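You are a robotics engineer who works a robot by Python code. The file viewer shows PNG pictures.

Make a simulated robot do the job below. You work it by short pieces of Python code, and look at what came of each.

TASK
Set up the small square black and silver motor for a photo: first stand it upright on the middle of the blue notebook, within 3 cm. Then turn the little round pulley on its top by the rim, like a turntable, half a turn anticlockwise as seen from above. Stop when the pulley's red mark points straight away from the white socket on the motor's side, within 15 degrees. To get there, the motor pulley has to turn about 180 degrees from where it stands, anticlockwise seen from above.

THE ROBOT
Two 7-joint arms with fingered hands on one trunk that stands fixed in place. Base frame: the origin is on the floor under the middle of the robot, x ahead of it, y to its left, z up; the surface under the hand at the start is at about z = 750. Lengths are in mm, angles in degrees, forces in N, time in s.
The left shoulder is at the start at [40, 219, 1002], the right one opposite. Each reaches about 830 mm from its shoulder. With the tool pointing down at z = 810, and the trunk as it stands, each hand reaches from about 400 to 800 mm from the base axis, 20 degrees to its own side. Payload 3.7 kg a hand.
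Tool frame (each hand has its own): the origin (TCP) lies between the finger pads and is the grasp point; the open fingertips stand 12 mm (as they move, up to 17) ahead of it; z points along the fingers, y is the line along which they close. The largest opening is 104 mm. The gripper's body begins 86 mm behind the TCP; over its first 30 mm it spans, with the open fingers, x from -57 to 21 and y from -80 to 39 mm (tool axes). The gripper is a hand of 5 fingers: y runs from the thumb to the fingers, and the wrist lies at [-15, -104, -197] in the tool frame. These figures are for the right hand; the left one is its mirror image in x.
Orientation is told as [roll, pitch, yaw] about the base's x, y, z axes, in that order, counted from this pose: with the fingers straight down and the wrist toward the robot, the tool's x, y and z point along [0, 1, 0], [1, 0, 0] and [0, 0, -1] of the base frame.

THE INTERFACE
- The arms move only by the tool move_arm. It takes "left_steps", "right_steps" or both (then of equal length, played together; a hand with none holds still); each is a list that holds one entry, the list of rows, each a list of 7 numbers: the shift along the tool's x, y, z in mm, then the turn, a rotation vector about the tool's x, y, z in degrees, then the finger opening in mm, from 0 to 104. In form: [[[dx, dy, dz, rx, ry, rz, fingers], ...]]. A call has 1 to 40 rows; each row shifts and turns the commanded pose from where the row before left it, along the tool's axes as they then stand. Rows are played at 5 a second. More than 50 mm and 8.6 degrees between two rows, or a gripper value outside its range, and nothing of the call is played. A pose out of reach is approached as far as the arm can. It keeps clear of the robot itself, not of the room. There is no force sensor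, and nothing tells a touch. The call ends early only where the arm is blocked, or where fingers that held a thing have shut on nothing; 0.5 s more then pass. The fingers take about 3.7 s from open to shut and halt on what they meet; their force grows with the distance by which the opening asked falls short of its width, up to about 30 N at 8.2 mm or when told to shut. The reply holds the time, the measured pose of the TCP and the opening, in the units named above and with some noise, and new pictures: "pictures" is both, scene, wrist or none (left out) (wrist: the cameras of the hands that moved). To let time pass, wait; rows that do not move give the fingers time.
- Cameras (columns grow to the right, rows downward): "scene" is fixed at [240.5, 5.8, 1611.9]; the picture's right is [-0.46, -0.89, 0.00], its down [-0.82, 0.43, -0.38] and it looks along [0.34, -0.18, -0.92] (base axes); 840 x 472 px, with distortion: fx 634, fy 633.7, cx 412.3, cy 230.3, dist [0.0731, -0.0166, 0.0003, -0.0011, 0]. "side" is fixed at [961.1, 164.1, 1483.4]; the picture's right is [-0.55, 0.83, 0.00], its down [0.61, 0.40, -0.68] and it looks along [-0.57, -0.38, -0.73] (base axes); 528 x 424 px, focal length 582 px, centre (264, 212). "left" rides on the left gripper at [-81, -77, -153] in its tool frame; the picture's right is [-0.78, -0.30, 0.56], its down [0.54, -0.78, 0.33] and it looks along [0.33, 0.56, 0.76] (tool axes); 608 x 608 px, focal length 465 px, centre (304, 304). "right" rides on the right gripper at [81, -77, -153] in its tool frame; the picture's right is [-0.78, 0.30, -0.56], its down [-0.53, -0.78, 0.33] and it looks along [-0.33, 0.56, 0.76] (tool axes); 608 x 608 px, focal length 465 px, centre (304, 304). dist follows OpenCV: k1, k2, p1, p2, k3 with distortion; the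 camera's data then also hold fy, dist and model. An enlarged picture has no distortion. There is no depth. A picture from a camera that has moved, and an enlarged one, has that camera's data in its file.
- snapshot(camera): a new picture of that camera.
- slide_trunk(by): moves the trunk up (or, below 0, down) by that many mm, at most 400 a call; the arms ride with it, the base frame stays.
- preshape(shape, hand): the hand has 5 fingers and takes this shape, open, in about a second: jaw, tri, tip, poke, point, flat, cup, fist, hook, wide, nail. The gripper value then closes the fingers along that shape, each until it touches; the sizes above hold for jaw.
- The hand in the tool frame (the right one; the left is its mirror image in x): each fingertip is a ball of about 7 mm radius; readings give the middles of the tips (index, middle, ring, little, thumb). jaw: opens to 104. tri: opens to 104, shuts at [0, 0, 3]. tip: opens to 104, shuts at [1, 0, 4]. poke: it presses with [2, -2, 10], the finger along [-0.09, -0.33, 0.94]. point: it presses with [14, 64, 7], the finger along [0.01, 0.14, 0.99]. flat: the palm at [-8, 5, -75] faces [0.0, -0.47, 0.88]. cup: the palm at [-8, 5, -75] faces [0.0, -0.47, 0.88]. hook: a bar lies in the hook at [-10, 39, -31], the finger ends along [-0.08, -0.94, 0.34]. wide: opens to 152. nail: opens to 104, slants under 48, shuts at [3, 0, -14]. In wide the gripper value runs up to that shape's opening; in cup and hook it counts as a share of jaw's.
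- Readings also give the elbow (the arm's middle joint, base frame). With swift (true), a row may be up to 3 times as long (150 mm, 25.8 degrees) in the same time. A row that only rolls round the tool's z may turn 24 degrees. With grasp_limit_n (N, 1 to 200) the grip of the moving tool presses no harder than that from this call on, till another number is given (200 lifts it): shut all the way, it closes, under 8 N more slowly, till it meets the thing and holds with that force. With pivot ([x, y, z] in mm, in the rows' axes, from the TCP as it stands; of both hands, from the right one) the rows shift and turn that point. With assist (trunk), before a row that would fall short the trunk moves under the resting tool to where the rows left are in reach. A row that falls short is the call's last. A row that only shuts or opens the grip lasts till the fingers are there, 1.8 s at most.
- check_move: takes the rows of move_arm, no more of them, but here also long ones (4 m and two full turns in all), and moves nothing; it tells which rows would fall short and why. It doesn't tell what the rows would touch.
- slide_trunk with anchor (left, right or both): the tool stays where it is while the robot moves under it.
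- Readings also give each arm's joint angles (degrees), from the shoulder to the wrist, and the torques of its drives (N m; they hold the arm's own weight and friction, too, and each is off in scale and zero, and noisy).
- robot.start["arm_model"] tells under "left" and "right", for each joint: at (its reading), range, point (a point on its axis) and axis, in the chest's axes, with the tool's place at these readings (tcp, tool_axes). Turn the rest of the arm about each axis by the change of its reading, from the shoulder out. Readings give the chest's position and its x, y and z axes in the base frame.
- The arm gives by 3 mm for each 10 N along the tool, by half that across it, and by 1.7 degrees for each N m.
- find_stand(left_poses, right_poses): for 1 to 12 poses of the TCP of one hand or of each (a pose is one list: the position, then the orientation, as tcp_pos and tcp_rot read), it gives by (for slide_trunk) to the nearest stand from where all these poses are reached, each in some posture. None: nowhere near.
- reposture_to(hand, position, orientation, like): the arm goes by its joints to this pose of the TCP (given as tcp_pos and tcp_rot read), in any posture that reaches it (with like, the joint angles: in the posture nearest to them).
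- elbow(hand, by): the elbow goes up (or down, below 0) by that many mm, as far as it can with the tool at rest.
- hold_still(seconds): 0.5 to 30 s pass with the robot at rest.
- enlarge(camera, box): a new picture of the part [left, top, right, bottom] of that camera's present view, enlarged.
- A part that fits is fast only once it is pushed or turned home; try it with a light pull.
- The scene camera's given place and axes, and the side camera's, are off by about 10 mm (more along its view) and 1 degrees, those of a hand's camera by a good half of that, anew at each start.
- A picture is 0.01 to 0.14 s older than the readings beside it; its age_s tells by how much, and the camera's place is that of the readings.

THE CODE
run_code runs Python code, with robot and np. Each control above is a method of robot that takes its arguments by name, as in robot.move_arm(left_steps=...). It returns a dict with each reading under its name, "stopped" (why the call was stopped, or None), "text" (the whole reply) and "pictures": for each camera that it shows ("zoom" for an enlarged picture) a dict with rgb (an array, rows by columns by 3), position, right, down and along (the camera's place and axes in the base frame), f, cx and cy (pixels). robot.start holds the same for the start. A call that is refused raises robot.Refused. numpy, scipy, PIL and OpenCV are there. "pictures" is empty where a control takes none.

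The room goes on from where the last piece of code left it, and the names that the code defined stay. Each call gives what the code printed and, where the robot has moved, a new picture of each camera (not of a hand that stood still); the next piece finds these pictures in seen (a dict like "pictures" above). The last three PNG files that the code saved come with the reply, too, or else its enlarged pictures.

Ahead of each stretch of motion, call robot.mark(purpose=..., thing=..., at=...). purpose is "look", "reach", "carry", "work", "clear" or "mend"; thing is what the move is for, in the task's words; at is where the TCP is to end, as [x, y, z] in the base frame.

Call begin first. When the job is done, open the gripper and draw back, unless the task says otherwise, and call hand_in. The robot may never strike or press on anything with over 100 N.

Request:
begin()

```text
The code runs in /workdir/runs/start0.
t: 0.0
left_tcp_pos: [498.4, 120.5, 968.7]
left_tcp_rot: [-0.1, 0.1, 0.0]
left_grip_width: 103.6
left_shape: jaw
left_fingertips: [[-6.8, 57.6, 2.9], [10.6, 58.8, 4.0], [28.4, 60.0, -0.1], [42.9, 57.2, -19.0], [-0.5, -59.0, 3.1]]
left_joint angles: [85.5, 29.3, -50.9, 106.5, 58.0, -112.0, 58.2]
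left_joint torques: [14.85, -0.62, 4.89, 0.0, -0.8, 0.37, 0.11]
left_elbow: [323.2, 360.4, 991.1]
right_tcp_pos: [482.3, -287.6, 983.2]
right_tcp_rot: [0.0, 0.1, 0.1]
right_grip_width: 103.8
right_shape: jaw
right_fingertips: [[6.2, 58.6, 3.7], [-11.0, 58.8, 3.5], [-28.3, 58.7, -0.2], [-42.6, 56.5, -19.2], [-0.4, -59.7, 2.4]]
right_joint angles: [75.6, 49.5, -31.7, 108.3, 63.6, -111.5, 37.2]
right_joint torques: [9.24, 2.4, 5.1, 0.5, -0.44, 0.84, 0.0]
right_elbow: [249.8, -452.6, 965.9]
trunk travel left (down, up): [-239.0, 232.0]
chest position: [1.5, -1.7, 1002.7]
chest axes: [[1.0, -0.0002, -0.0017], [0.0002, 1.0, 0.0008], [0.0017, -0.0008, 1.0]]
at 0 s; pictures: scene, right, left, side
```

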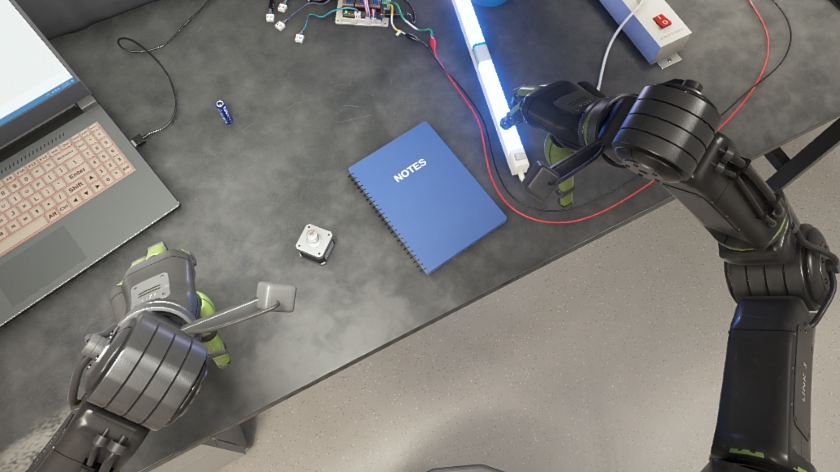

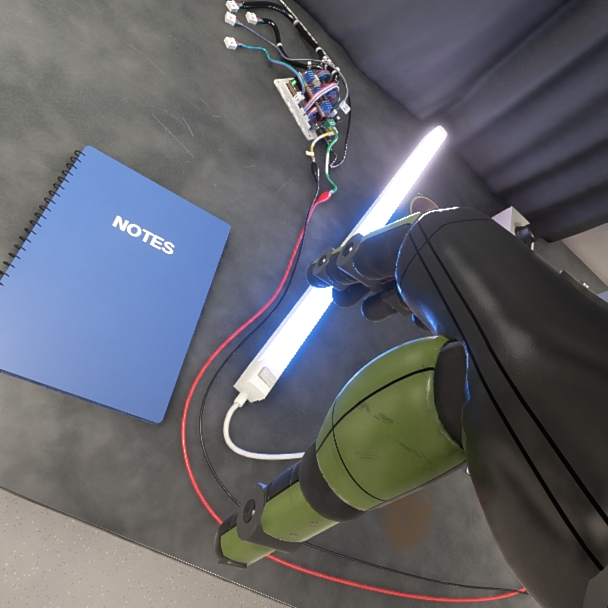

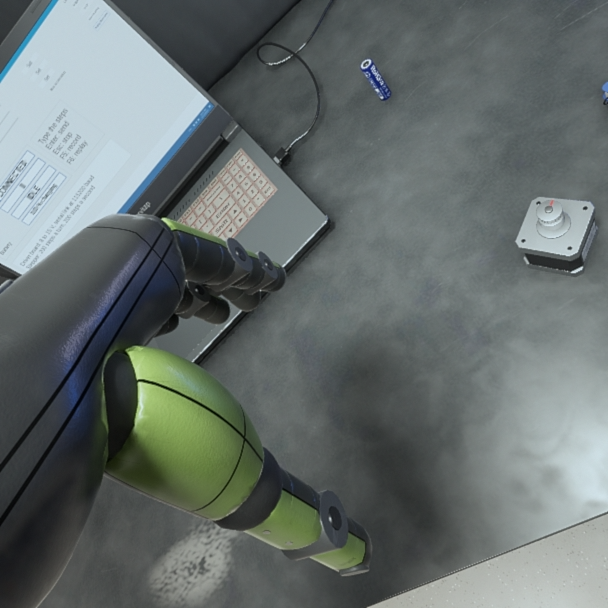

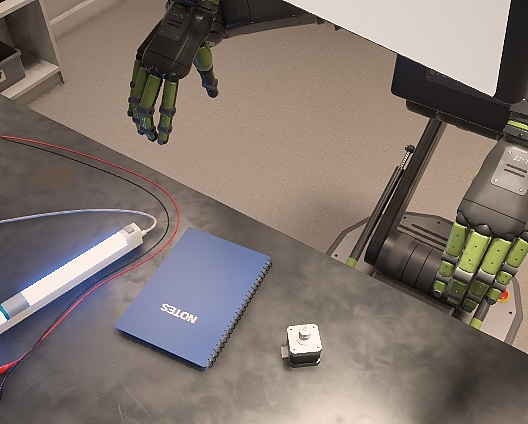

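```python
from PIL import Image
import cv2
print(robot.start.keys())
for k,v in robot.start['pictures'].items():
    print(k,{a:b for a,b in v.items() if a!='rgb'})
Z={}
for name,cam,box in [('s','scene',[280,210,350,280]),('d','side',[270,310,340,380]),('l','left',[500,180,608,288])]:
    r=robot.enlarge(camera=cam,box=box)
    p=r['pictures']['zoom'];Z[name]=p
    print(name,p['rgb'].shape,{a:b for a,b in p.items() if a!='rgb'})
    Image.fromarray(p['rgb']).save(f'z_{name}.png')
print(robot.start['arm_model'])
```

```text
dict_keys(['stopped', 'text', 't', 'left_tcp_pos', 'left_tcp_rot', 'left_grip_width', 'left_shape', 'left_fingertips', 'left_joint angles', 'left_joint torques', 'left_elbow', 'right_tcp_pos', 'right_tcp_rot', 'right_grip_width', 'right_shape', 'right_fingertips', 'right_joint angles', 'right_joint torques', 'right_elbow', 'trunk travel left (down, up)', 'chest position', 'chest axes', 'pictures', 'arm_model'])
scene {'position': array([ 240.5,    5.8, 1611.9]), 'right': array([-0.4606, -0.8876,  0.    ]), 'down': array([-0.8196,  0.4252, -0.3841]), 'along': array([ 0.3409, -0.1769, -0.9233]), 'f': 634.0, 'cx': 412.3, 'cy': 230.3, 'fy': 633.7, 'dist': array([ 0.0731, -0.0166,  0.0003, -0.0011,  0.    ]), 'model': 'radial', 'age_s': 0.058}
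right {'position': array([ 405.6, -204.8, 1136.5]), 'right': array([ 0.2966, -0.7764,  0.5561]), 'down': array([-0.777 , -0.5348, -0.3322]), 'along': array([ 0.5553, -0.3336, -0.7619]), 'f': 465.4, 'cx': 304.0, 'cy': 304.0, 'age_s': 0.043}
left {'position': array([ 421.7,   38.3, 1122.7]), 'right': array([-0.2968, -0.7763, -0.5561]), 'down': array([-0.7774,  0.5347, -0.3314]), 'along': array([ 0.5546,  0.3339, -0.7622]), 'f': 465.4, 'cx': 304.0, 'cy': 304.0, 'age_s': 0.025}
side {'position': array([ 961.1,  164.1, 1483.4]), 'right': array([-0.5523,  0.8336,  0.    ]), 'down': array([ 0.6103,  0.4043, -0.6812]), 'along': array([-0.5679, -0.3762, -0.7321]), 'f': 582.5, 'cx': 264.0, 'cy': 212.0, 'age_s': 0.068}
s (475, 840, 3) {'position': array([ 240.5,    5.8, 1611.9]), 'right': array([-0.4606, -0.8876,  0.    ]), 'down': array([-0.8196,  0.4252, -0.3841]), 'along': array([ 0.3409, -0.1769, -0.9233]), 'f': 4304.5, 'cx': 1078.5, 'cy': 137.5, 'age_s': 0.058}
d (424, 528, 3) {'position': array([ 961.1,  164.1, 1483.4]), 'right': array([-0.5523,  0.8336,  0.    ]), 'down': array([ 0.6103,  0.4043, -0.6812]), 'along': array([-0.5679, -0.3762, -0.7321]), 'f': 3528.1, 'cx': 15.7, 'cy': -593.6, 'age_s': 0.068}
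l (608, 608, 3) {'position': array([ 421.7,   38.3, 1122.7]), 'right': array([-0.2968, -0.7763, -0.5561]), 'down': array([-0.7774,  0.5347, -0.3314]), 'along': array([ 0.5546,  0.3339, -0.7622]), 'f': 2619.9, 'cx': -1103.4, 'cy': 698.1, 'age_s': 0.025}
{'left': {'at': [85.55, 29.33, -50.94, 106.51, 58.0, -112.03, 58.25], 'range': [[-66.0, 170.0], [-23.0, 147.0], [-147.0, 147.0], [2.0, 144.0], [-164.0, 164.0], [-115.0, 115.0], [-172.0, 172.0]], 'point': [[38.3, 151.4, 0.5], [38.3, 219.9, 0.5], [121.0, 266.5, -5.8], [322.6, 361.7, -8.6], [356.9, 293.4, 49.2], [389.2, 136.6, 167.5], [422.4, 136.6, 123.6]], 'axis': [[0.0, -1.0, 0.0008], [0.076, 0.0007, 0.9971], [-0.8693, -0.4898, 0.0666], [0.2488, -0.55, -0.7972], [-0.1624, 0.7878, -0.5942], [-0.6779, -0.5266, -0.5129], [-0.6037, 0.0007, 0.7972]], 'slides': [False, False, False, False, False, False, False], 'tcp': [494.1, 121.4, -29.5], 'tool_axes': [[0.0, 1.0, -0.0008], [1.0, 0.0, 0.0024], [0.0024, -0.0008, -1.0]]}, 'right': {'at': [75.59, 49.47, -31.67, 108.29, 63.6, -111.51, 37.19], 'range': [[-66.0, 170.0], [-23.0, 147.0], [-147.0, 147.0], [2.0, 144.0], [-164.0, 164.0], [-115.0, 115.0], [-172.0, 172.0]], 'point': [[38.3, -149.9, 0.8], [38.3, -218.4, 0.8], [98.2, -290.7, -14.4], [250.0, -452.7, -35.4], [300.3, -412.2, 35.4], [373.8, -300.1, 182.6], [407.0, -300.1, 138.7]], 'axis': [[0.0, -1.0, 0.0008], [-0.2472, -0.0007, -0.969], [0.6297, -0.7602, -0.1601], [-0.497, -0.5526, 0.669], [0.3693, 0.563, 0.7393], [0.4824, -0.7961, 0.3654], [0.6036, -0.0002, -0.7973]], 'slides': [False, False, False, False, False, False, False], 'tcp': [478.6, -285.2, -14.5], 'tool_axes': [[-0.0006, 1.0, -0.0007], [1.0, 0.0006, 0.0022], [0.0022, -0.0007, -1.0]]}}
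at 0 s; pictures: z_s.png, z_d.png, z_l.png
```

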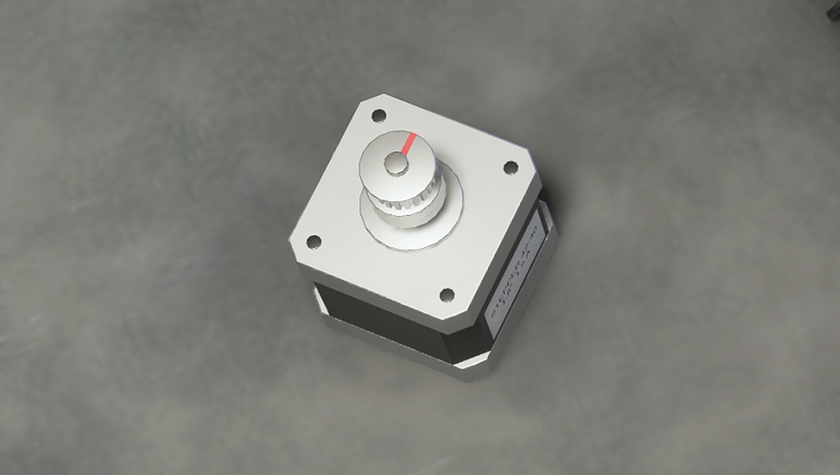

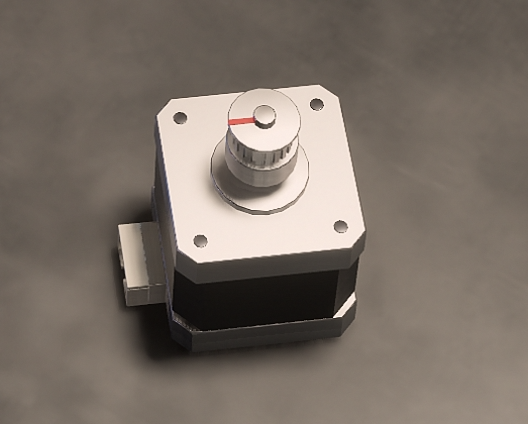

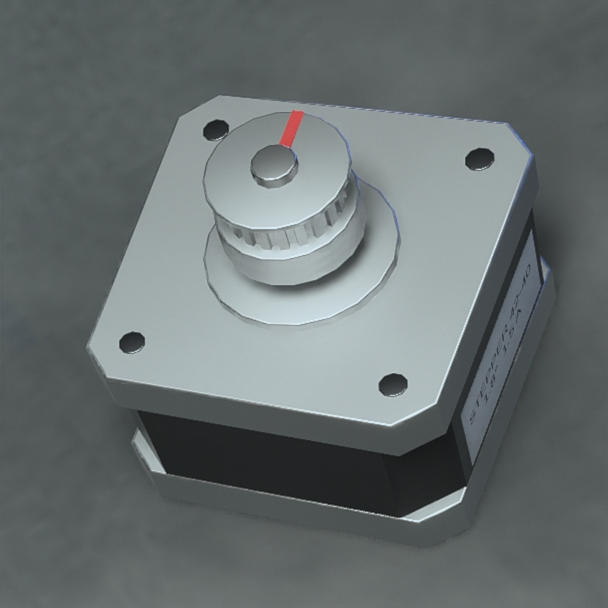

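```python
np.set_printoptions(precision=2,suppress=True)
def ray(p,uv):
    u,v=uv
    if 'dist' in p:
        K=np.array([[p['f'],0,p['cx']],[0,p['fy'],p['cy']],[0,0,1]])
        x,y=cv2.undistortPoints(np.array([[[u,v]]],float),K,np.array(p['dist']))[0,0]
    else:
        x=(u-p['cx'])/p['f'];y=(v-p['cy'])/p['f']
    d=x*p['right']+y*p['down']+p['along']
    return np.array(p['position'],float),d/np.linalg.norm(d)
def onz(p,uv,z):
    o,d=ray(p,uv);return o+d*(z-o[2])/d[2]
def tri(obs):
    A=np.zeros((3,3));b=np.zeros(3);R=[ray(p,uv) for p,uv in obs]
    for o,d in R:
        M=np.eye(3)-np.outer(d,d);A+=M;b+=M@o
    X=np.linalg.solve(A,b)
    return X,[round(float(np.linalg.norm(np.cross(X-o,d))),1) for o,d in R]
def proj(p,X):
    d=np.array(X,float)-p['position'];x=d@p['right']/(d@p['along']);y=d@p['down']/(d@p['along'])
    if 'dist' in p:
        k1,k2,p1,p2,k3=p['dist'];r2=x*x+y*y;k=1+k1*r2+k2*r2*r2
        x,y=x*k+2*p1*x*y+p2*(r2+2*x*x),y*k+p1*(r2+2*y*y)+2*p2*x*y
        return np.array([p['f']*x+p['cx'],p['fy']*y+p['cy']])
    return np.array([p['f']*x+p['cx'],p['f']*y+p['cy']])
P0=robot.start['pictures']
mo={'A':dict(s=(379,116),l=(216,130),d=(200.5,241)),'B':dict(s=(511,168),l=(480,159),d=(180.5,118)),'C':dict(s=(447,295),l=(393,385),d=(316.5,104)),'D':dict(s=(314,242),l=(132,343),d=(340.5,227)),'T':dict(s=(395.5,162),l=(273,162),d=(264,114))}
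for k,v in mo.items():
    print(k,tri([(Z[c],uv) for c,uv in v.items()]),[onz(Z[c],uv,790) for c,uv in v.items()])
for name,cam,box in [('ns','scene',[330,110,520,285]),('nd','side',[105,215,285,380]),('nr','right',[0,135,300,435])]:
    r=robot.enlarge(camera=cam,box=box)
    p=r['pictures']['zoom'];Z[name]=p
    Image.fromarray(p['rgb']).save(f'z_{name}.png')
```

```text
A (array([613.22, -21.08, 795.79]), [4.0, 1.9, 2.8]) [array([615.01, -25.23, 790.  ]), array([618.39, -21.01, 790.  ]), array([609.87, -19.8 , 790.  ])]
B (array([589.74, -40.56, 796.34]), [3.8, 1.8, 2.6]) [array([591.81, -44.67, 790.  ]), array([594.55, -40.93, 790.  ]), array([585.81, -39.83, 790.  ])]
C (array([570.1 , -17.2 , 796.76]), [4.1, 1.8, 3.0]) [array([572.37, -21.49, 790.  ]), array([574.58, -17.16, 790.  ]), array([565.67, -16.04, 790.  ])]
D (array([593.57,   2.3 , 795.98]), [4.4, 1.8, 3.3]) [array([595.48,  -2.07, 790.  ]), array([598.33,   2.76, 790.  ]), array([589.85,   4.15, 790.  ])]
T (array([591.51, -19.19, 819.72]), [3.9, 1.8, 2.7]) [array([604.01, -24.08, 790.  ]), array([609.79, -23.53, 790.  ]), array([574.49, -24.63, 790.  ])]
at 0 s; pictures: z_ns.png, z_nd.png, z_nr.png
```

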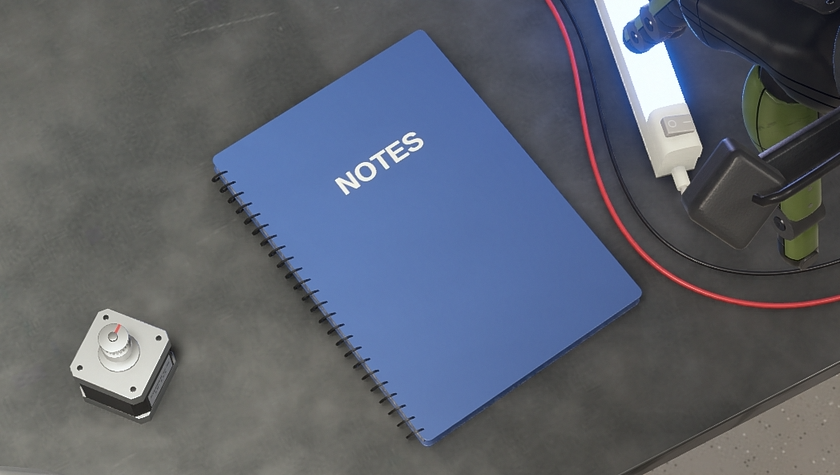

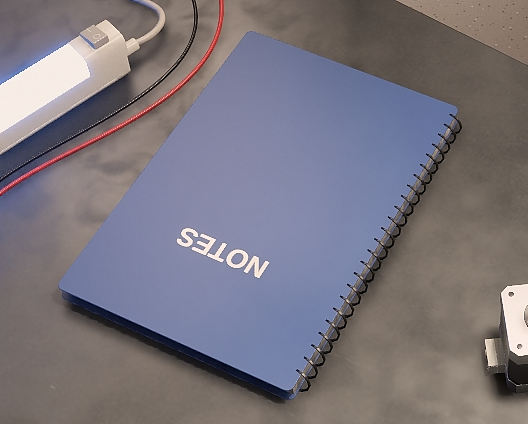

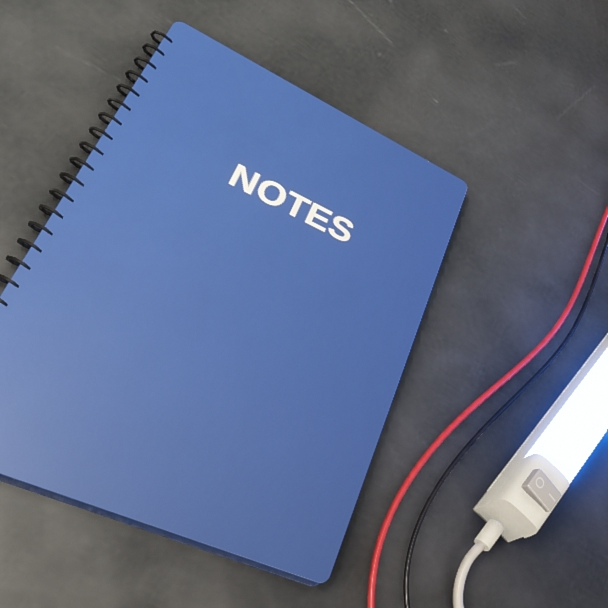

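```python
nb={'NW':dict(ns=(210,159),nd=(292,393),nr=(175,19)),'NE':dict(ns=(422,27),nd=(56,287),nr=(469,184)),'SE':dict(ns=(645,294),nd=(248,29),nr=(325,587)),'SW':dict(ns=(426,444),nd=(459,108))}
NB={}
for k,v in nb.items():
    NB[k]=tri([(Z[c],uv) for c,uv in v.items()])[0]
    print(k,tri([(Z[c],uv) for c,uv in v.items()]),[onz(Z[c],uv,762) for c,uv in v.items()])
print(np.mean(list(NB.values()),0))
for name,cam,box in [('hr','side',[115,40,235,160]),('hl','side',[420,215,528,330]),('hs','scene',[490,70,620,220])]:
    r=robot.enlarge(camera=cam,box=box)
    p=r['pictures']['zoom'];Z[name]=p
    im=p['rgb'].copy()
    for h in ['left','right']:
        T=np.array(robot.start[h+'_tcp_pos'])
        for ft in robot.start[h+'_fingertips']:
            X=T+np.array([ft[1],ft[0],-ft[2]])
            uv=proj(p,X);rr=7*p['f']/np.linalg.norm(X-p['position'])
            cv2.circle(im,(int(uv[0]),int(uv[1])),int(rr),(255,0,0),1)
    Image.fromarray(im).save(f'z_{name}.png')
```

```text
NW (array([ 686.84, -115.45,  762.68]), [1.7, 3.0, 1.7]) [array([ 688.76, -116.66,  762.  ]), array([ 685.44, -112.89,  762.  ]), array([ 687.33, -116.98,  762.  ])]
NE (array([ 707.69, -261.49,  763.49]), [1.6, 0.9, 1.4]) [array([ 710.25, -261.72,  762.  ]), array([ 706.62, -261.62,  762.  ]), array([ 707.74, -262.73,  762.  ])]
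SE (array([ 501.98, -287.78,  769.59]), [2.1, 0.1, 2.1]) [array([ 506.38, -289.82,  762.  ]), array([ 497.11, -292.5 ,  762.  ]), array([ 501.95, -290.24,  762.  ])]
SW (array([ 482.47, -141.93,  770.8 ]), [1.7, 1.7]) [array([ 485.53, -145.14,  762.  ]), array([ 476.41, -143.94,  762.  ])]
[ 594.75 -201.66  766.64]
at 0 s; pictures: z_hr.png, z_hl.png, z_hs.png
```

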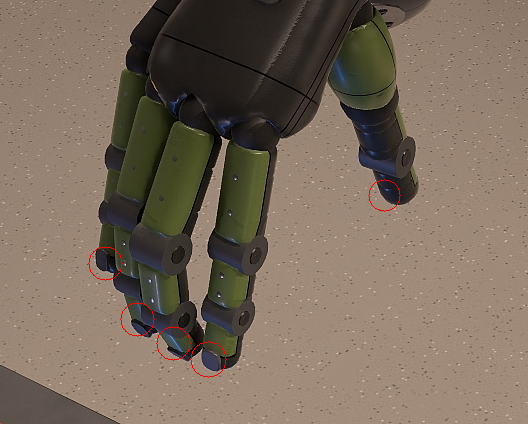

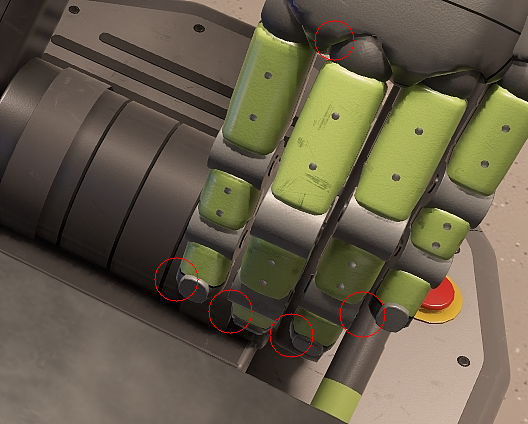

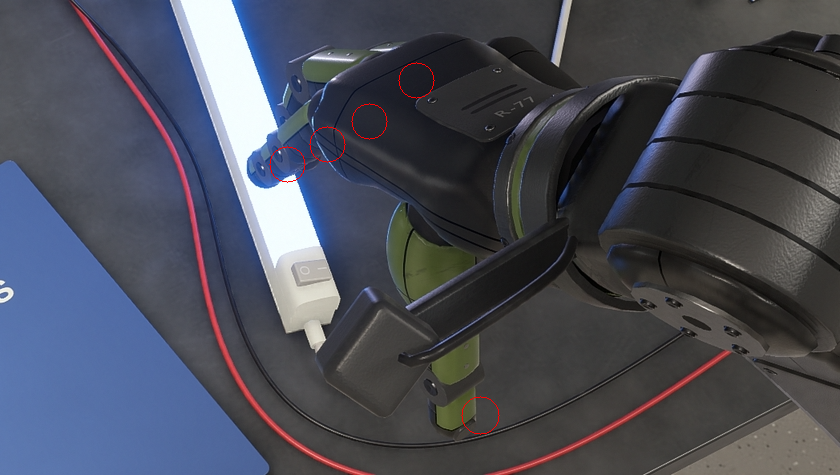

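```python
from scipy.spatial.transform import Rotation as Rot
R0=np.array([[0,1,0],[1,0,0],[0,0,-1.]]).T
def rpy2R(rpy): return Rot.from_euler('xyz',rpy,degrees=True).as_matrix()@R0
def R2rpy(R): return Rot.from_matrix(R@R0.T).as_euler('xyz',degrees=True)
def tips(r,h):
    return np.array(r[h+'_tcp_pos'])+np.array(r[h+'_fingertips'])@rpy2R(r[h+'_tcp_rot']).T
def drawtips(p,r,hs=('left','right'),im=None):
    im=p['rgb'].copy() if im is None else im
    for h in hs:
        for X in tips(r,h):
            if (X-p['position'])@p['along']<20: continue
            uv=proj(p,X);rr=7*p['f']/np.linalg.norm(X-p['position'])
            if np.abs(uv).max()<5000: cv2.circle(im,(int(uv[0]),int(uv[1])),int(rr),(255,0,0),1)
    return im
for name,cam,box in [('fr','right',[150,230,500,580]),('fl','left',[120,230,470,580]),('hs2','scene',[100,230,310,380])]:
    r=robot.enlarge(camera=cam,box=box)
    p=r['pictures']['zoom'];Z[name]=p
    Image.fromarray(drawtips(p,robot.start)).save(f'z_{name}.png')
print(r.keys())
```

```text
dict_keys(['stopped', 'text', '3.18 times; it has an f, cx and cy of its own', 'pictures'])
at 0 s; pictures: z_fr.png, z_fl.png, z_hs2.png
```

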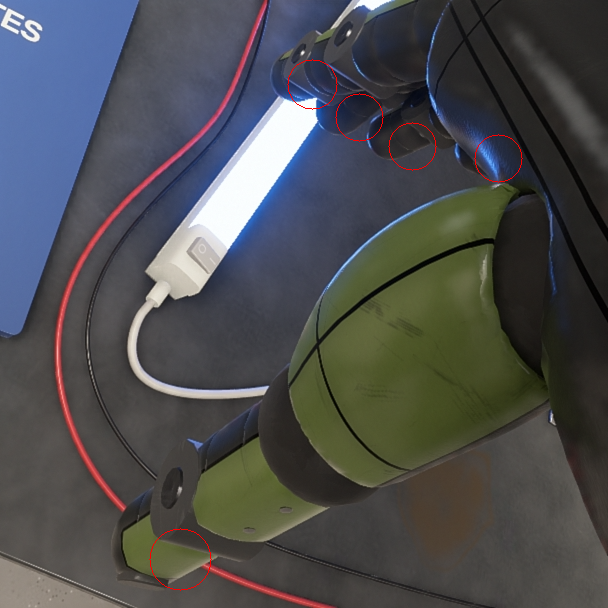

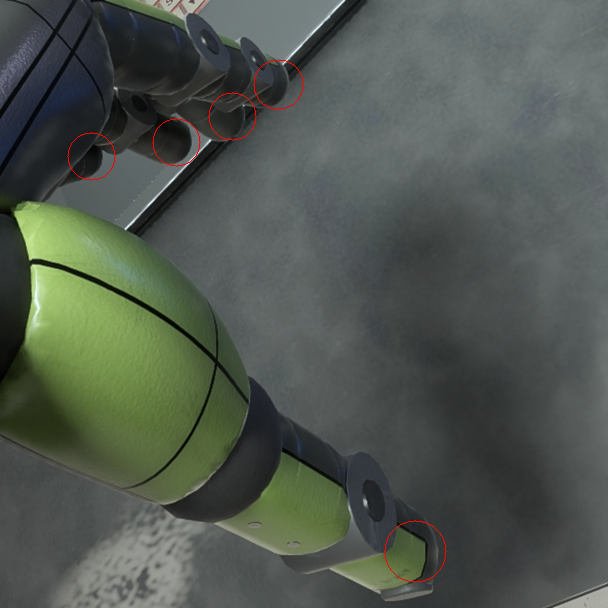

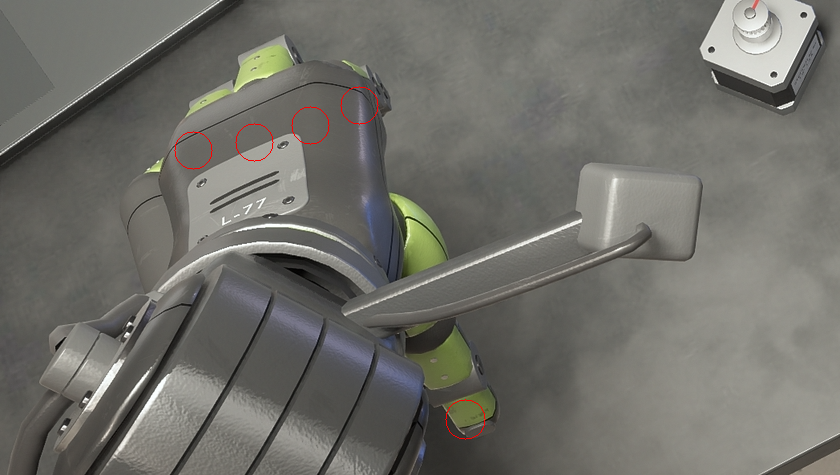

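```python
for name,cam,box in [('c1','side',[170,330,240,390]),('c2','side',[105,300,175,360]),('c3','scene',[395,235,475,285])]:
    r=robot.enlarge(camera=cam,box=box)
    p=r['pictures']['zoom'];Z[name]=p
    Image.fromarray(p['rgb']).resize((p['rgb'].shape[1]*2,p['rgb'].shape[0]*2),Image.LANCZOS).save(f'z_{name}.png')
```

```text
at 0 s; pictures: z_c1.png, z_c2.png, z_c3.png
```

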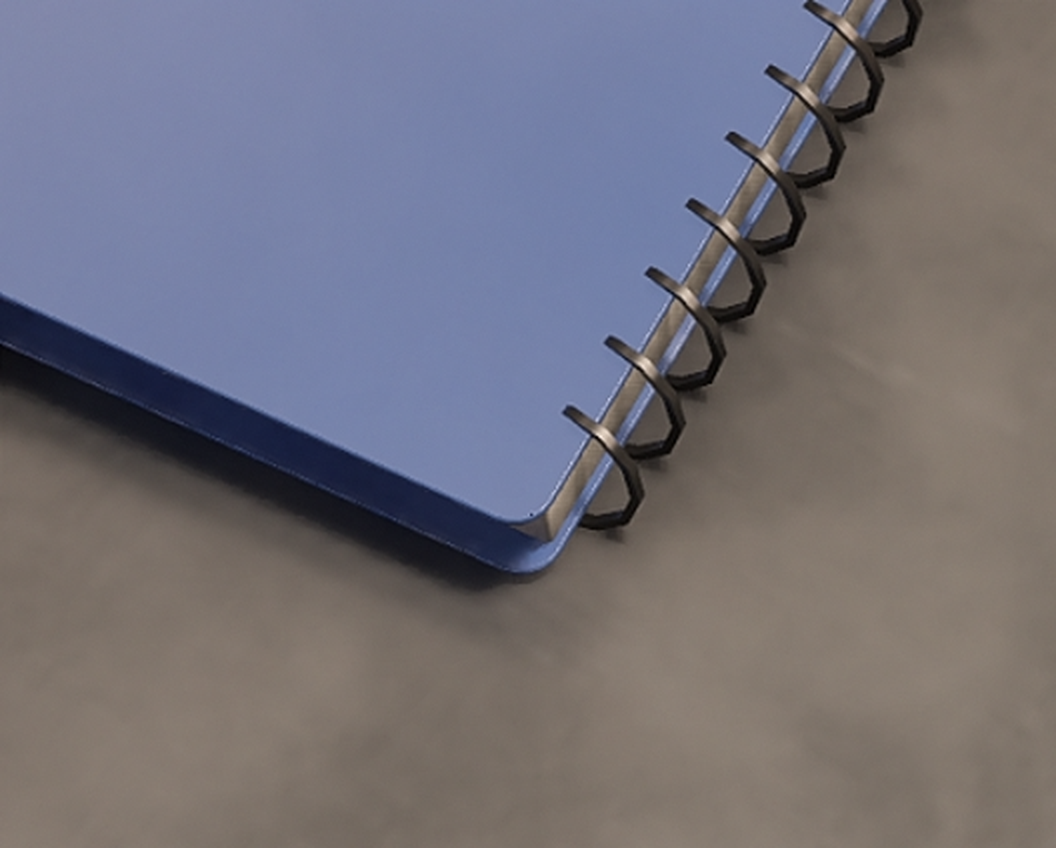

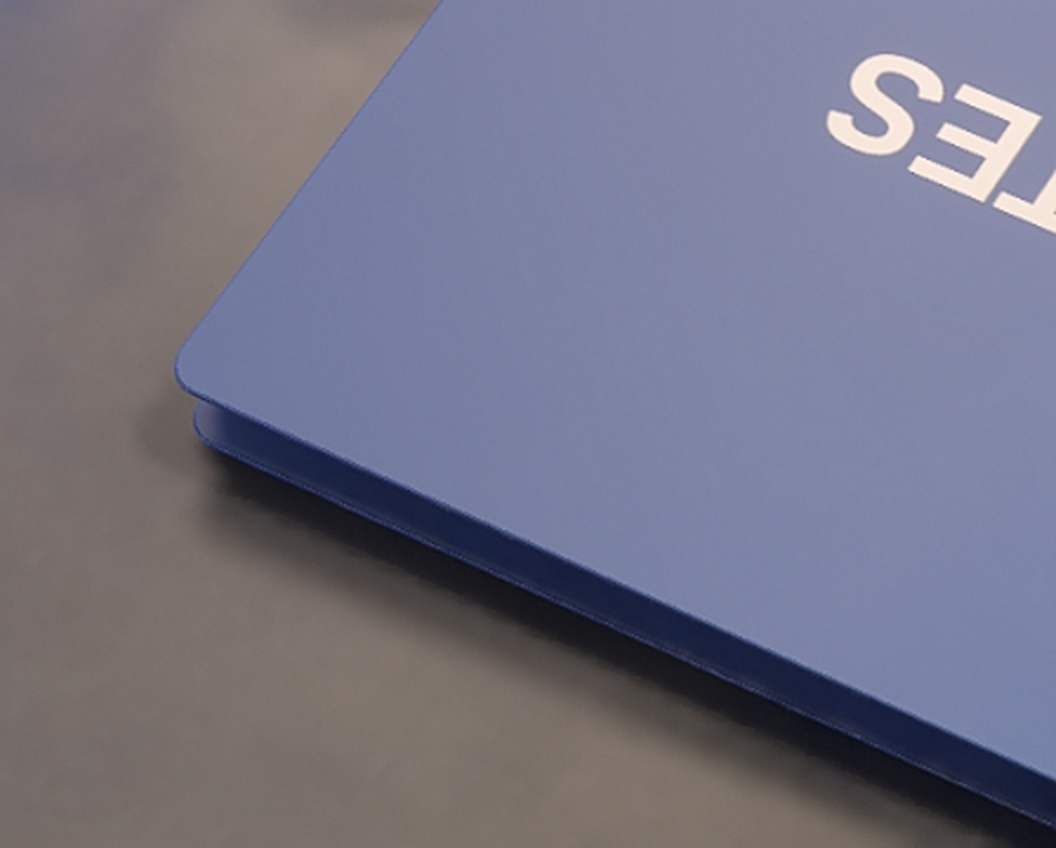

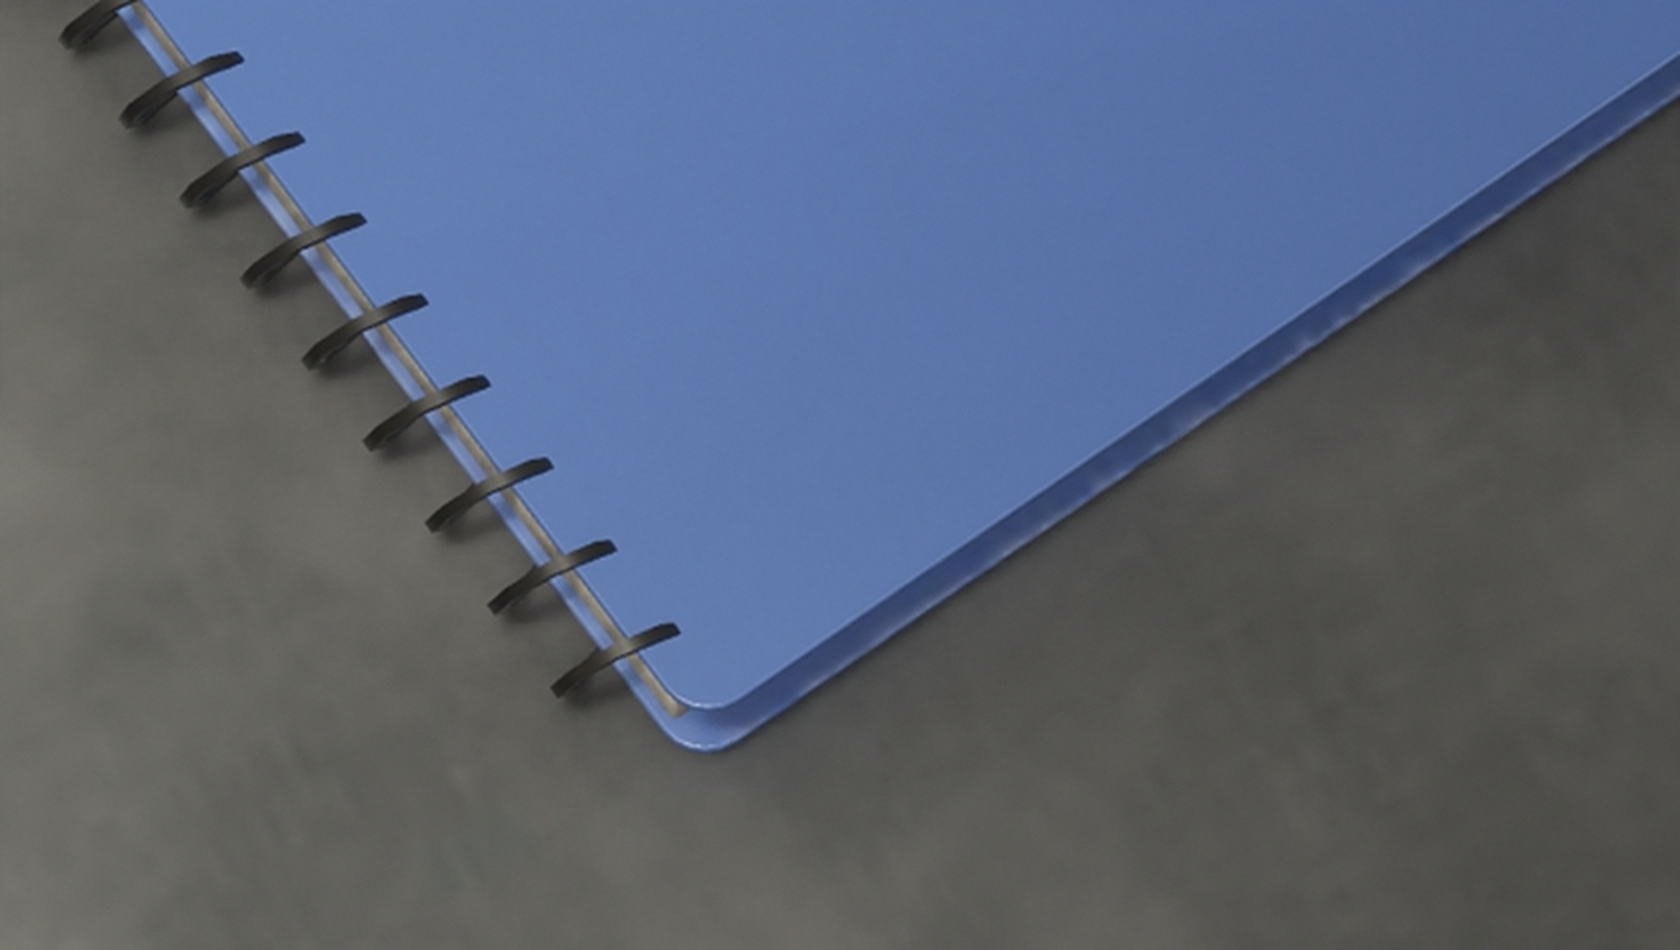

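```python
from scipy.optimize import least_squares
def height(p,top,bot,z):
    X=onz(p,top,z)
    s=least_squares(lambda h:proj(p,X-[0,0,h[0]])-np.array(bot),[5.]);return s.x,s.fun
print(height(Z['c1'],(261,260.5),(264.5,286),762),height(Z['c2'],(88,186),(97,212),762),height(Z['c3'],(353,354),(353,375),762))
print('motor',height(Z['l'],(397,424),(420,548),792),height(Z['d'],(193,262),(192,352),792),height(Z['s'],(443,320),(469,382),792))
am=robot.start['arm_model']['right']
q0=np.array(am['at']);rng=np.array(am['range']);pts=np.array(am['point']);axs=np.array(am['axis']);axs/=np.linalg.norm(axs,axis=1)[:,None]
cp=np.array(robot.start['chest position']);cR=np.array(robot.start['chest axes']).T
def fk(q,dz=0):
    R=np.eye(3);t=np.zeros(3);J=[]
    for i in range(7):
        J.append(R@pts[i]+t)
        Ri=Rot.from_rotvec(axs[i]*np.radians(q[i]-q0[i])).as_matrix()
        t=t+R@(pts[i]-Ri@pts[i]);R=R@Ri
    p=cR@(R@np.array(am['tcp'])+t)+cp+[0,0,dz]
    return p,cR@R@np.array(am['tool_axes']).T,np.array(J)@cR.T+cp+[0,0,dz]
def ik(p,R,qi,dz=0):
    def f(q):
        pp,RR,_=fk(q,dz)
        return np.r_[pp-p,Rot.from_matrix(RR@R.T).as_rotvec()*300,(q-qi)*0.005]
    s=least_squares(f,np.clip(qi,rng[:,0]+3.1,rng[:,1]-3.1),bounds=(rng[:,0]+3,rng[:,1]-3))
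    return s.x,np.linalg.norm(s.fun[:6])
for dz in [0,100,200]:
    print('dz',dz)
    for yaws in [range(40,181,20),range(20,-121,-20)]:
        q=q0.copy()
        for y in yaws:
            q,e=ik(np.array([595,-202,820.]),rpy2R([0,0,y]),q,dz)
            print(y,q.round(0),round(e,1),fk(q,dz)[2][3].round(0))
```

```text
(array([10.1]), array([ 0.59, -0.09])) (array([9.81]), array([ 0.24, -0.08])) (array([9.66]), array([-1.44, -0.1 ]))
motor (array([38.71]), array([12.12, -3.52])) (array([40.34]), array([-5.42, -0.4 ])) (array([38.2]), array([-1.3 ,  0.51]))
dz 0
40 [ 62.  35. -38.  81.  66. -81. -11.] 0.0 [ 284. -390.  891.]
60 [ 65.  31. -37.  70.  76. -86. -36.] 0.0 [ 297. -376.  901.]
80 [ 70.  26. -37.  55.  82. -95. -60.] 0.0 [ 318. -351.  921.]
100 [  79.   19.  -40.   35.   83. -105.  -85.] 0.0 [ 341. -312.  958.]
120 [  90.    9.  -60.    8.   93. -111. -115.] 10.3 [ 356. -253. 1011.]
140 [  95.    7. -136.   11.  161. -112. -135.] 28.9 [ 356. -245. 1018.]
160 [  99.    6. -144.   19.  160. -112. -152.] 42.1 [ 355. -240. 1037.]
180 [ 101.    4. -144.   24.  150. -112. -169.] 47.1 [ 354. -229. 1048.]
20 [ 62.  36. -43.  89.  54. -81.  15.] 0.0 [ 280. -397.  892.]
0 [ 62.  33. -44.  92.  41. -89.  37.] 0.0 [ 287. -384.  888.]
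-20 [  63.   29.  -46.   92.   30. -100.   56.] 0.0 [ 300. -360.  887.]
-40 [  65.   23.  -48.   87.   22. -111.   71.] 0.0 [ 315. -330.  889.]
-60 [  81.   24.  -72.   78.   41. -112.  100.] 0.0 [ 335. -331.  962.]
-80 [  92.   18.  -90.   65.   60. -112.  120.] 0.0 [ 347. -301. 1012.]
-100 [  97.   10. -104.   49.   77. -112.  133.] 0.0 [ 354. -257. 1037.]
-120 [  98.   -2. -128.   23.  104. -112.  137.] 0.0 [ 355. -191. 1036.]
dz 100
40 [ 52.  35. -41.  79.  63. -69. -15.] 0.0 [ 261. -390.  951.]
60 [ 56.  31. -39.  68.  75. -76. -42.] 0.0 [ 278. -375.  960.]
80 [ 62.  26. -40.  52.  82. -86. -67.] 0.0 [ 303. -348.  980.]
100 [ 71.  18. -43.  30.  82. -96. -94.] 0.0 [ 334. -304. 1018.]
120 [  80.    9.  -62.    8.   94. -102. -121.] 14.8 [ 353. -253. 1060.]
140 [  82.    7.  -76.    8.  100. -108. -137.] 32.7 [ 355. -239. 1063.]
160 [  83.    4.  -95.    8.  109. -112. -155.] 43.0 [ 355. -222. 1065.]
180 [  85.    3. -110.   14.  114. -112. -169.] 45.6 [ 356. -219. 1071.]
20 [ 52.  37. -46.  87.  49. -69.  15.] 0.0 [ 256. -398.  952.]
0 [ 51.  33. -46.  90.  34. -78.  38.] 0.0 [ 260. -382.  941.]
-20 [ 51.  28. -46.  89.  22. -89.  57.] 0.0 [ 272. -356.  934.]
-40 [  53.   22.  -47.   84.   13. -101.   72.] 0.0 [ 287. -324.  933.]
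-60 [  55.   15.  -46.   75.    7. -110.   86.] 0.0 [ 303. -288.  938.]
-80 [  71.   16.  -70.   62.   34. -112.  115.] 0.0 [ 335. -288. 1007.]
-100 [  78.    9.  -82.   45.   51. -112.  131.] 0.0 [ 350. -251. 1042.]
-120 [  81.   -7.  -81.    8.   52. -109.  132.] 0.4 [ 349. -160. 1059.]
dz 200
40 [ 45.  32. -43.  70.  62. -57. -22.] 0.0 [ 247. -375. 1018.]
60 [ 50.  28. -41.  57.  75. -66. -52.] 0.0 [ 268. -356. 1029.]
80 [ 57.  21. -41.  39.  81. -77. -80.] 0.0 [ 301. -323. 1054.]
100 [  70.   10.  -52.    8.   90.  -85. -111.] 8.8 [ 340. -262. 1108.]
120 [  71.    9.  -57.    8.   89.  -93. -125.] 31.7 [ 343. -252. 1113.]
140 [  72.    6.  -63.    8.   86.  -99. -141.] 48.9 [ 345. -238. 1116.]
160 [  73.    4.  -69.    8.   83. -103. -157.] 58.7 [ 346. -222. 1119.]
180 [  74.    3.  -87.   14.   90. -105. -169.] 61.2 [ 346. -219. 1118.]
20 [ 45.  34. -49.  78.  45. -56.  12.] 0.0 [ 240. -385. 1020.]
0 [ 42.  30. -47.  82.  27. -65.  37.] 0.0 [ 239. -367. 1003.]
-20 [ 42.  25. -46.  81.  14. -77.  57.] 0.0 [ 246. -339.  992.]
-40 [ 43.  18. -45.  76.   5. -88.  73.] 0.0 [ 260. -304.  990.]
-60 [ 46.  11. -43.  66.  -1. -97.  88.] 0.0 [ 277. -266.  997.]
-80 [  51.    4.  -40.   51.   -4. -103.  102.] 0.0 [ 297. -228. 1017.]
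-100 [  60.   -4.  -36.   28.   -4. -103.  118.] 0.0 [ 322. -186. 1062.]
-120 [  69.  -10.  -13.    8.  -18. -100.  132.] 17.9 [ 338. -162. 1110.]
at 0 s; pictures: none, as the robot has not moved
```

```python
cmd={'p':np.array(robot.start['right_tcp_pos'],float),'R':rpy2R([0,0,0]),'g':104.}
def rows_from(poses,c=None):
    c=cmd if c is None else c
    p,R=c['p'].copy(),c['R'].copy();out=[]
    for pp,RR,g in poses:
        d=R.T@(np.array(pp)-p);rv=Rot.from_matrix(R.T@RR).as_rotvec(degrees=True)
        out.append([float(x) for x in [*d,*rv,g]]);p,R=np.array(pp,float),RR
    return out
Y=lambda y:rpy2R([0,0,y])
plan=[([592,-19,860],Y(40),75),([592,-19,780],Y(40),75),([592,-19,820],Y(40),75),([595,-202,820],Y(40),75),([595,-202,790],Y(40),75),([595,-202,835],Y(40),75)]+[([595,-202,830],Y(y),50) for y in [10,-20,-50,-70,-90]]+[([595,-202,820],Y(y),50) for y in range(-90,111,20)]
r=robot.check_move(right_steps=[rows_from(plan)]);print(r['text'])
```

```text
every row is in reach
right fingertips at the last pose, as now bent (base frame): [[568.0, -148.0, 820.0], [584.0, -141.0, 819.0], [600.0, -135.0, 823.0], [615.0, -132.0, 842.0], [614.0, -256.0, 821.0]]
at 0 s; pictures: scene, side
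```

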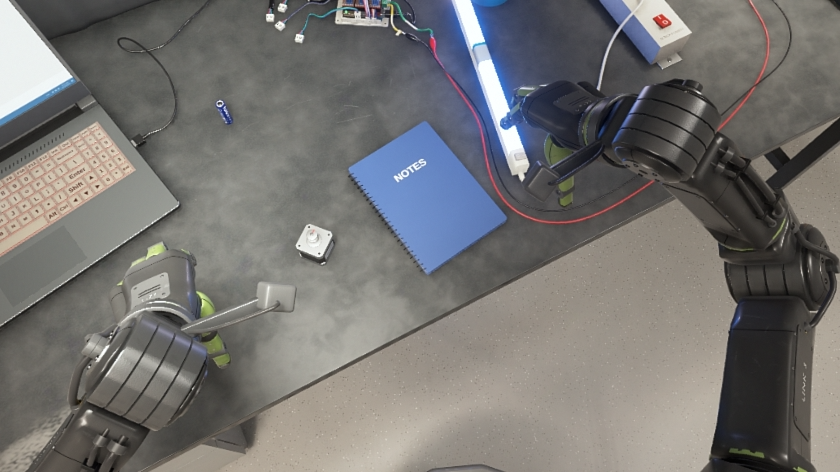

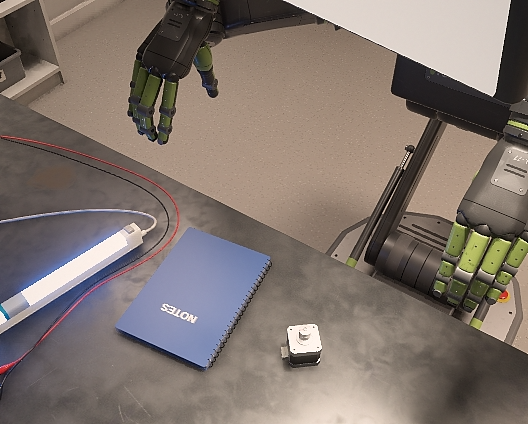

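```python
LOG=[]
def ease(n):
    t=np.arange(1,n+1)/n;return (1-np.cos(np.pi*t))/2
def line(p,R,g,n,c=None):
    c=cmd if c is None else c
    rv=Rot.from_matrix(R@c['R'].T).as_rotvec()
    return [(c['p']+(np.array(p)-c['p'])*s,Rot.from_rotvec(rv*s).as_matrix()@c['R'],c['g']+(g-c['g'])*s) for s in ease(n)]
def show(r):
    print('t',r['t'],'stopped',r['stopped'])
    for k in ['tcp_pos','tcp_rot','grip_width','fingertips','joint angles','joint torques']: print(' ',k,r['right_'+k])
    print('  cmd',cmd['p'],R2rpy(cmd['R']),cmd['g'],'chest',r.get('chest position'))
def play(poses,**kw):
    r=robot.move_arm(right_steps=[rows_from(poses)],**kw)
    cmd.update(p=np.array(poses[-1][0],float),R=poses[-1][1],g=poses[-1][2])
    LOG.append(r);show(r);return r
robot.mark(purpose='reach',thing='small square black and silver motor',at=[592,-19,779])
r=robot.preshape(shape='tri',hand='right');show(r)
r=play(line([592,-19,852],Y(40),76,14),pictures='both')
Image.fromarray(drawtips(r['pictures']['right'],r,['right'])).save('a.png')
```

```text
t 0.9 stopped None
  tcp_pos [482.4, -287.8, 982.9]
  tcp_rot [0.1, 0.1, 0.1]
  grip_width 102.2
  fingertips [[8.2, 57.6, 3.9], [-9.7, 59.1, 3.6], [-24.4, -8.3, -49.6], [-35.9, -10.1, -54.7], [-0.4, -59.7, 2.4]]
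  joint angles [75.5, 49.5, -31.7, 108.2, 63.6, -111.5, 37.1]
  joint torques [9.15, 2.4, 5.35, 0.55, -0.43, 0.78, -0.08]
  cmd [ 482.3 -287.6  983.2] [0. 0. 0.] 104.0 chest [1.5, -1.7, 1002.7]
t 4.8 stopped None
  tcp_pos [590.3, -17.6, 855.8]
  tcp_rot [-0.1, 0.0, 40.0]
  grip_width 77.6
  fingertips [[8.2, 45.0, 4.3], [-8.8, 44.3, 4.3], [-25.2, -7.2, -54.7], [-35.6, -8.0, -62.4], [-0.3, -46.1, 3.3]]
  joint angles [74.4, 16.9, -54.2, 79.4, 59.7, -80.1, 11.2]
  joint torques [12.53, 0.14, 6.27, 3.73, -0.15, 0.82, 0.0]
  cmd [592. -19. 852.] [ 0.  0. 40.] 76.0 chest [2.6, 0.5, 999.4]
at 5 s; pictures: scene, right, side, a.png
```

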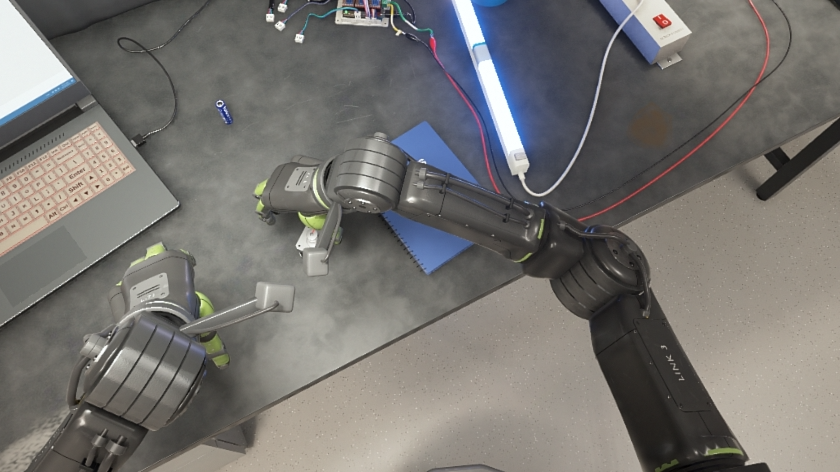

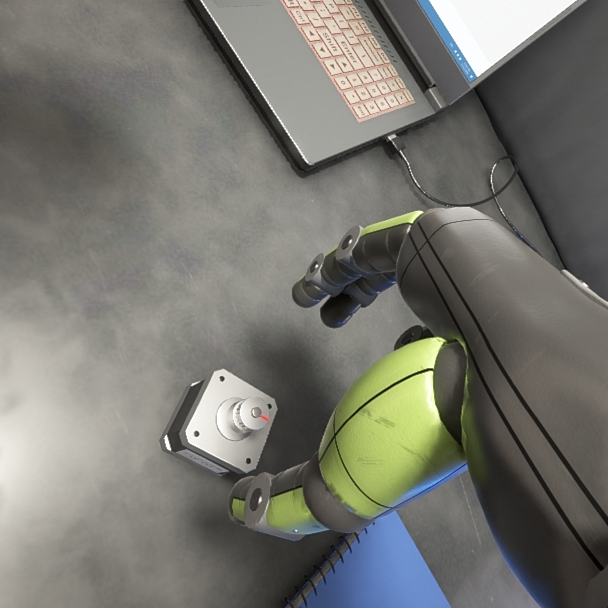

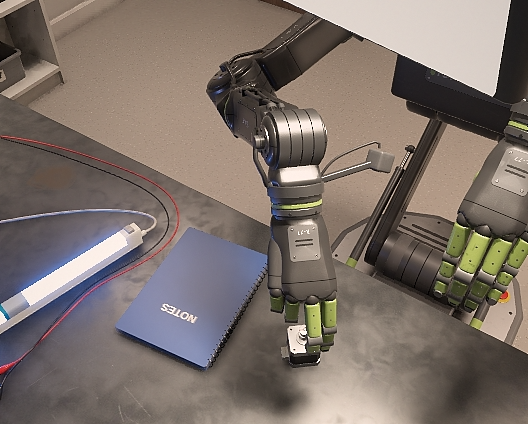

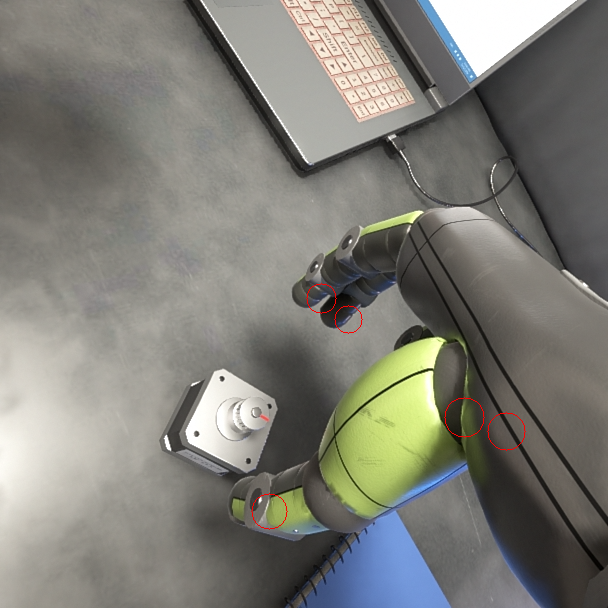

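```python
S1=r
for name,cam,box in [('m1','right',[150,355,290,495]),('f1','right',[190,250,490,550]),('d1','side',[265,290,350,375])]:
    rr=robot.enlarge(camera=cam,box=box)
    p=rr['pictures']['zoom'];Z[name]=p
    print(p['position'],p['along'])
    Image.fromarray(drawtips(p,S1,['right']) if name!='m1' else p['rgb']).resize((p['rgb'].shape[1]*2,p['rgb'].shape[0]*2),Image.LANCZOS).save(f'z_{name}.png')
print(S1['pictures']['right']['position'],seen['right']['position'])
print(robot.snapshot(camera='right')['text'])
```

```text
[ 478.2   -2.9 1007. ] [ 0.64  0.1  -0.76]
[ 478.2   -2.9 1007. ] [ 0.64  0.1  -0.76]
[ 961.1  164.1 1483.4] [-0.57 -0.38 -0.73]
[ 478.2   -2.9 1007. ] [ 478.2   -2.9 1007. ]
taken
at 5 s; pictures: z_m1.png, z_f1.png, z_d1.png
```

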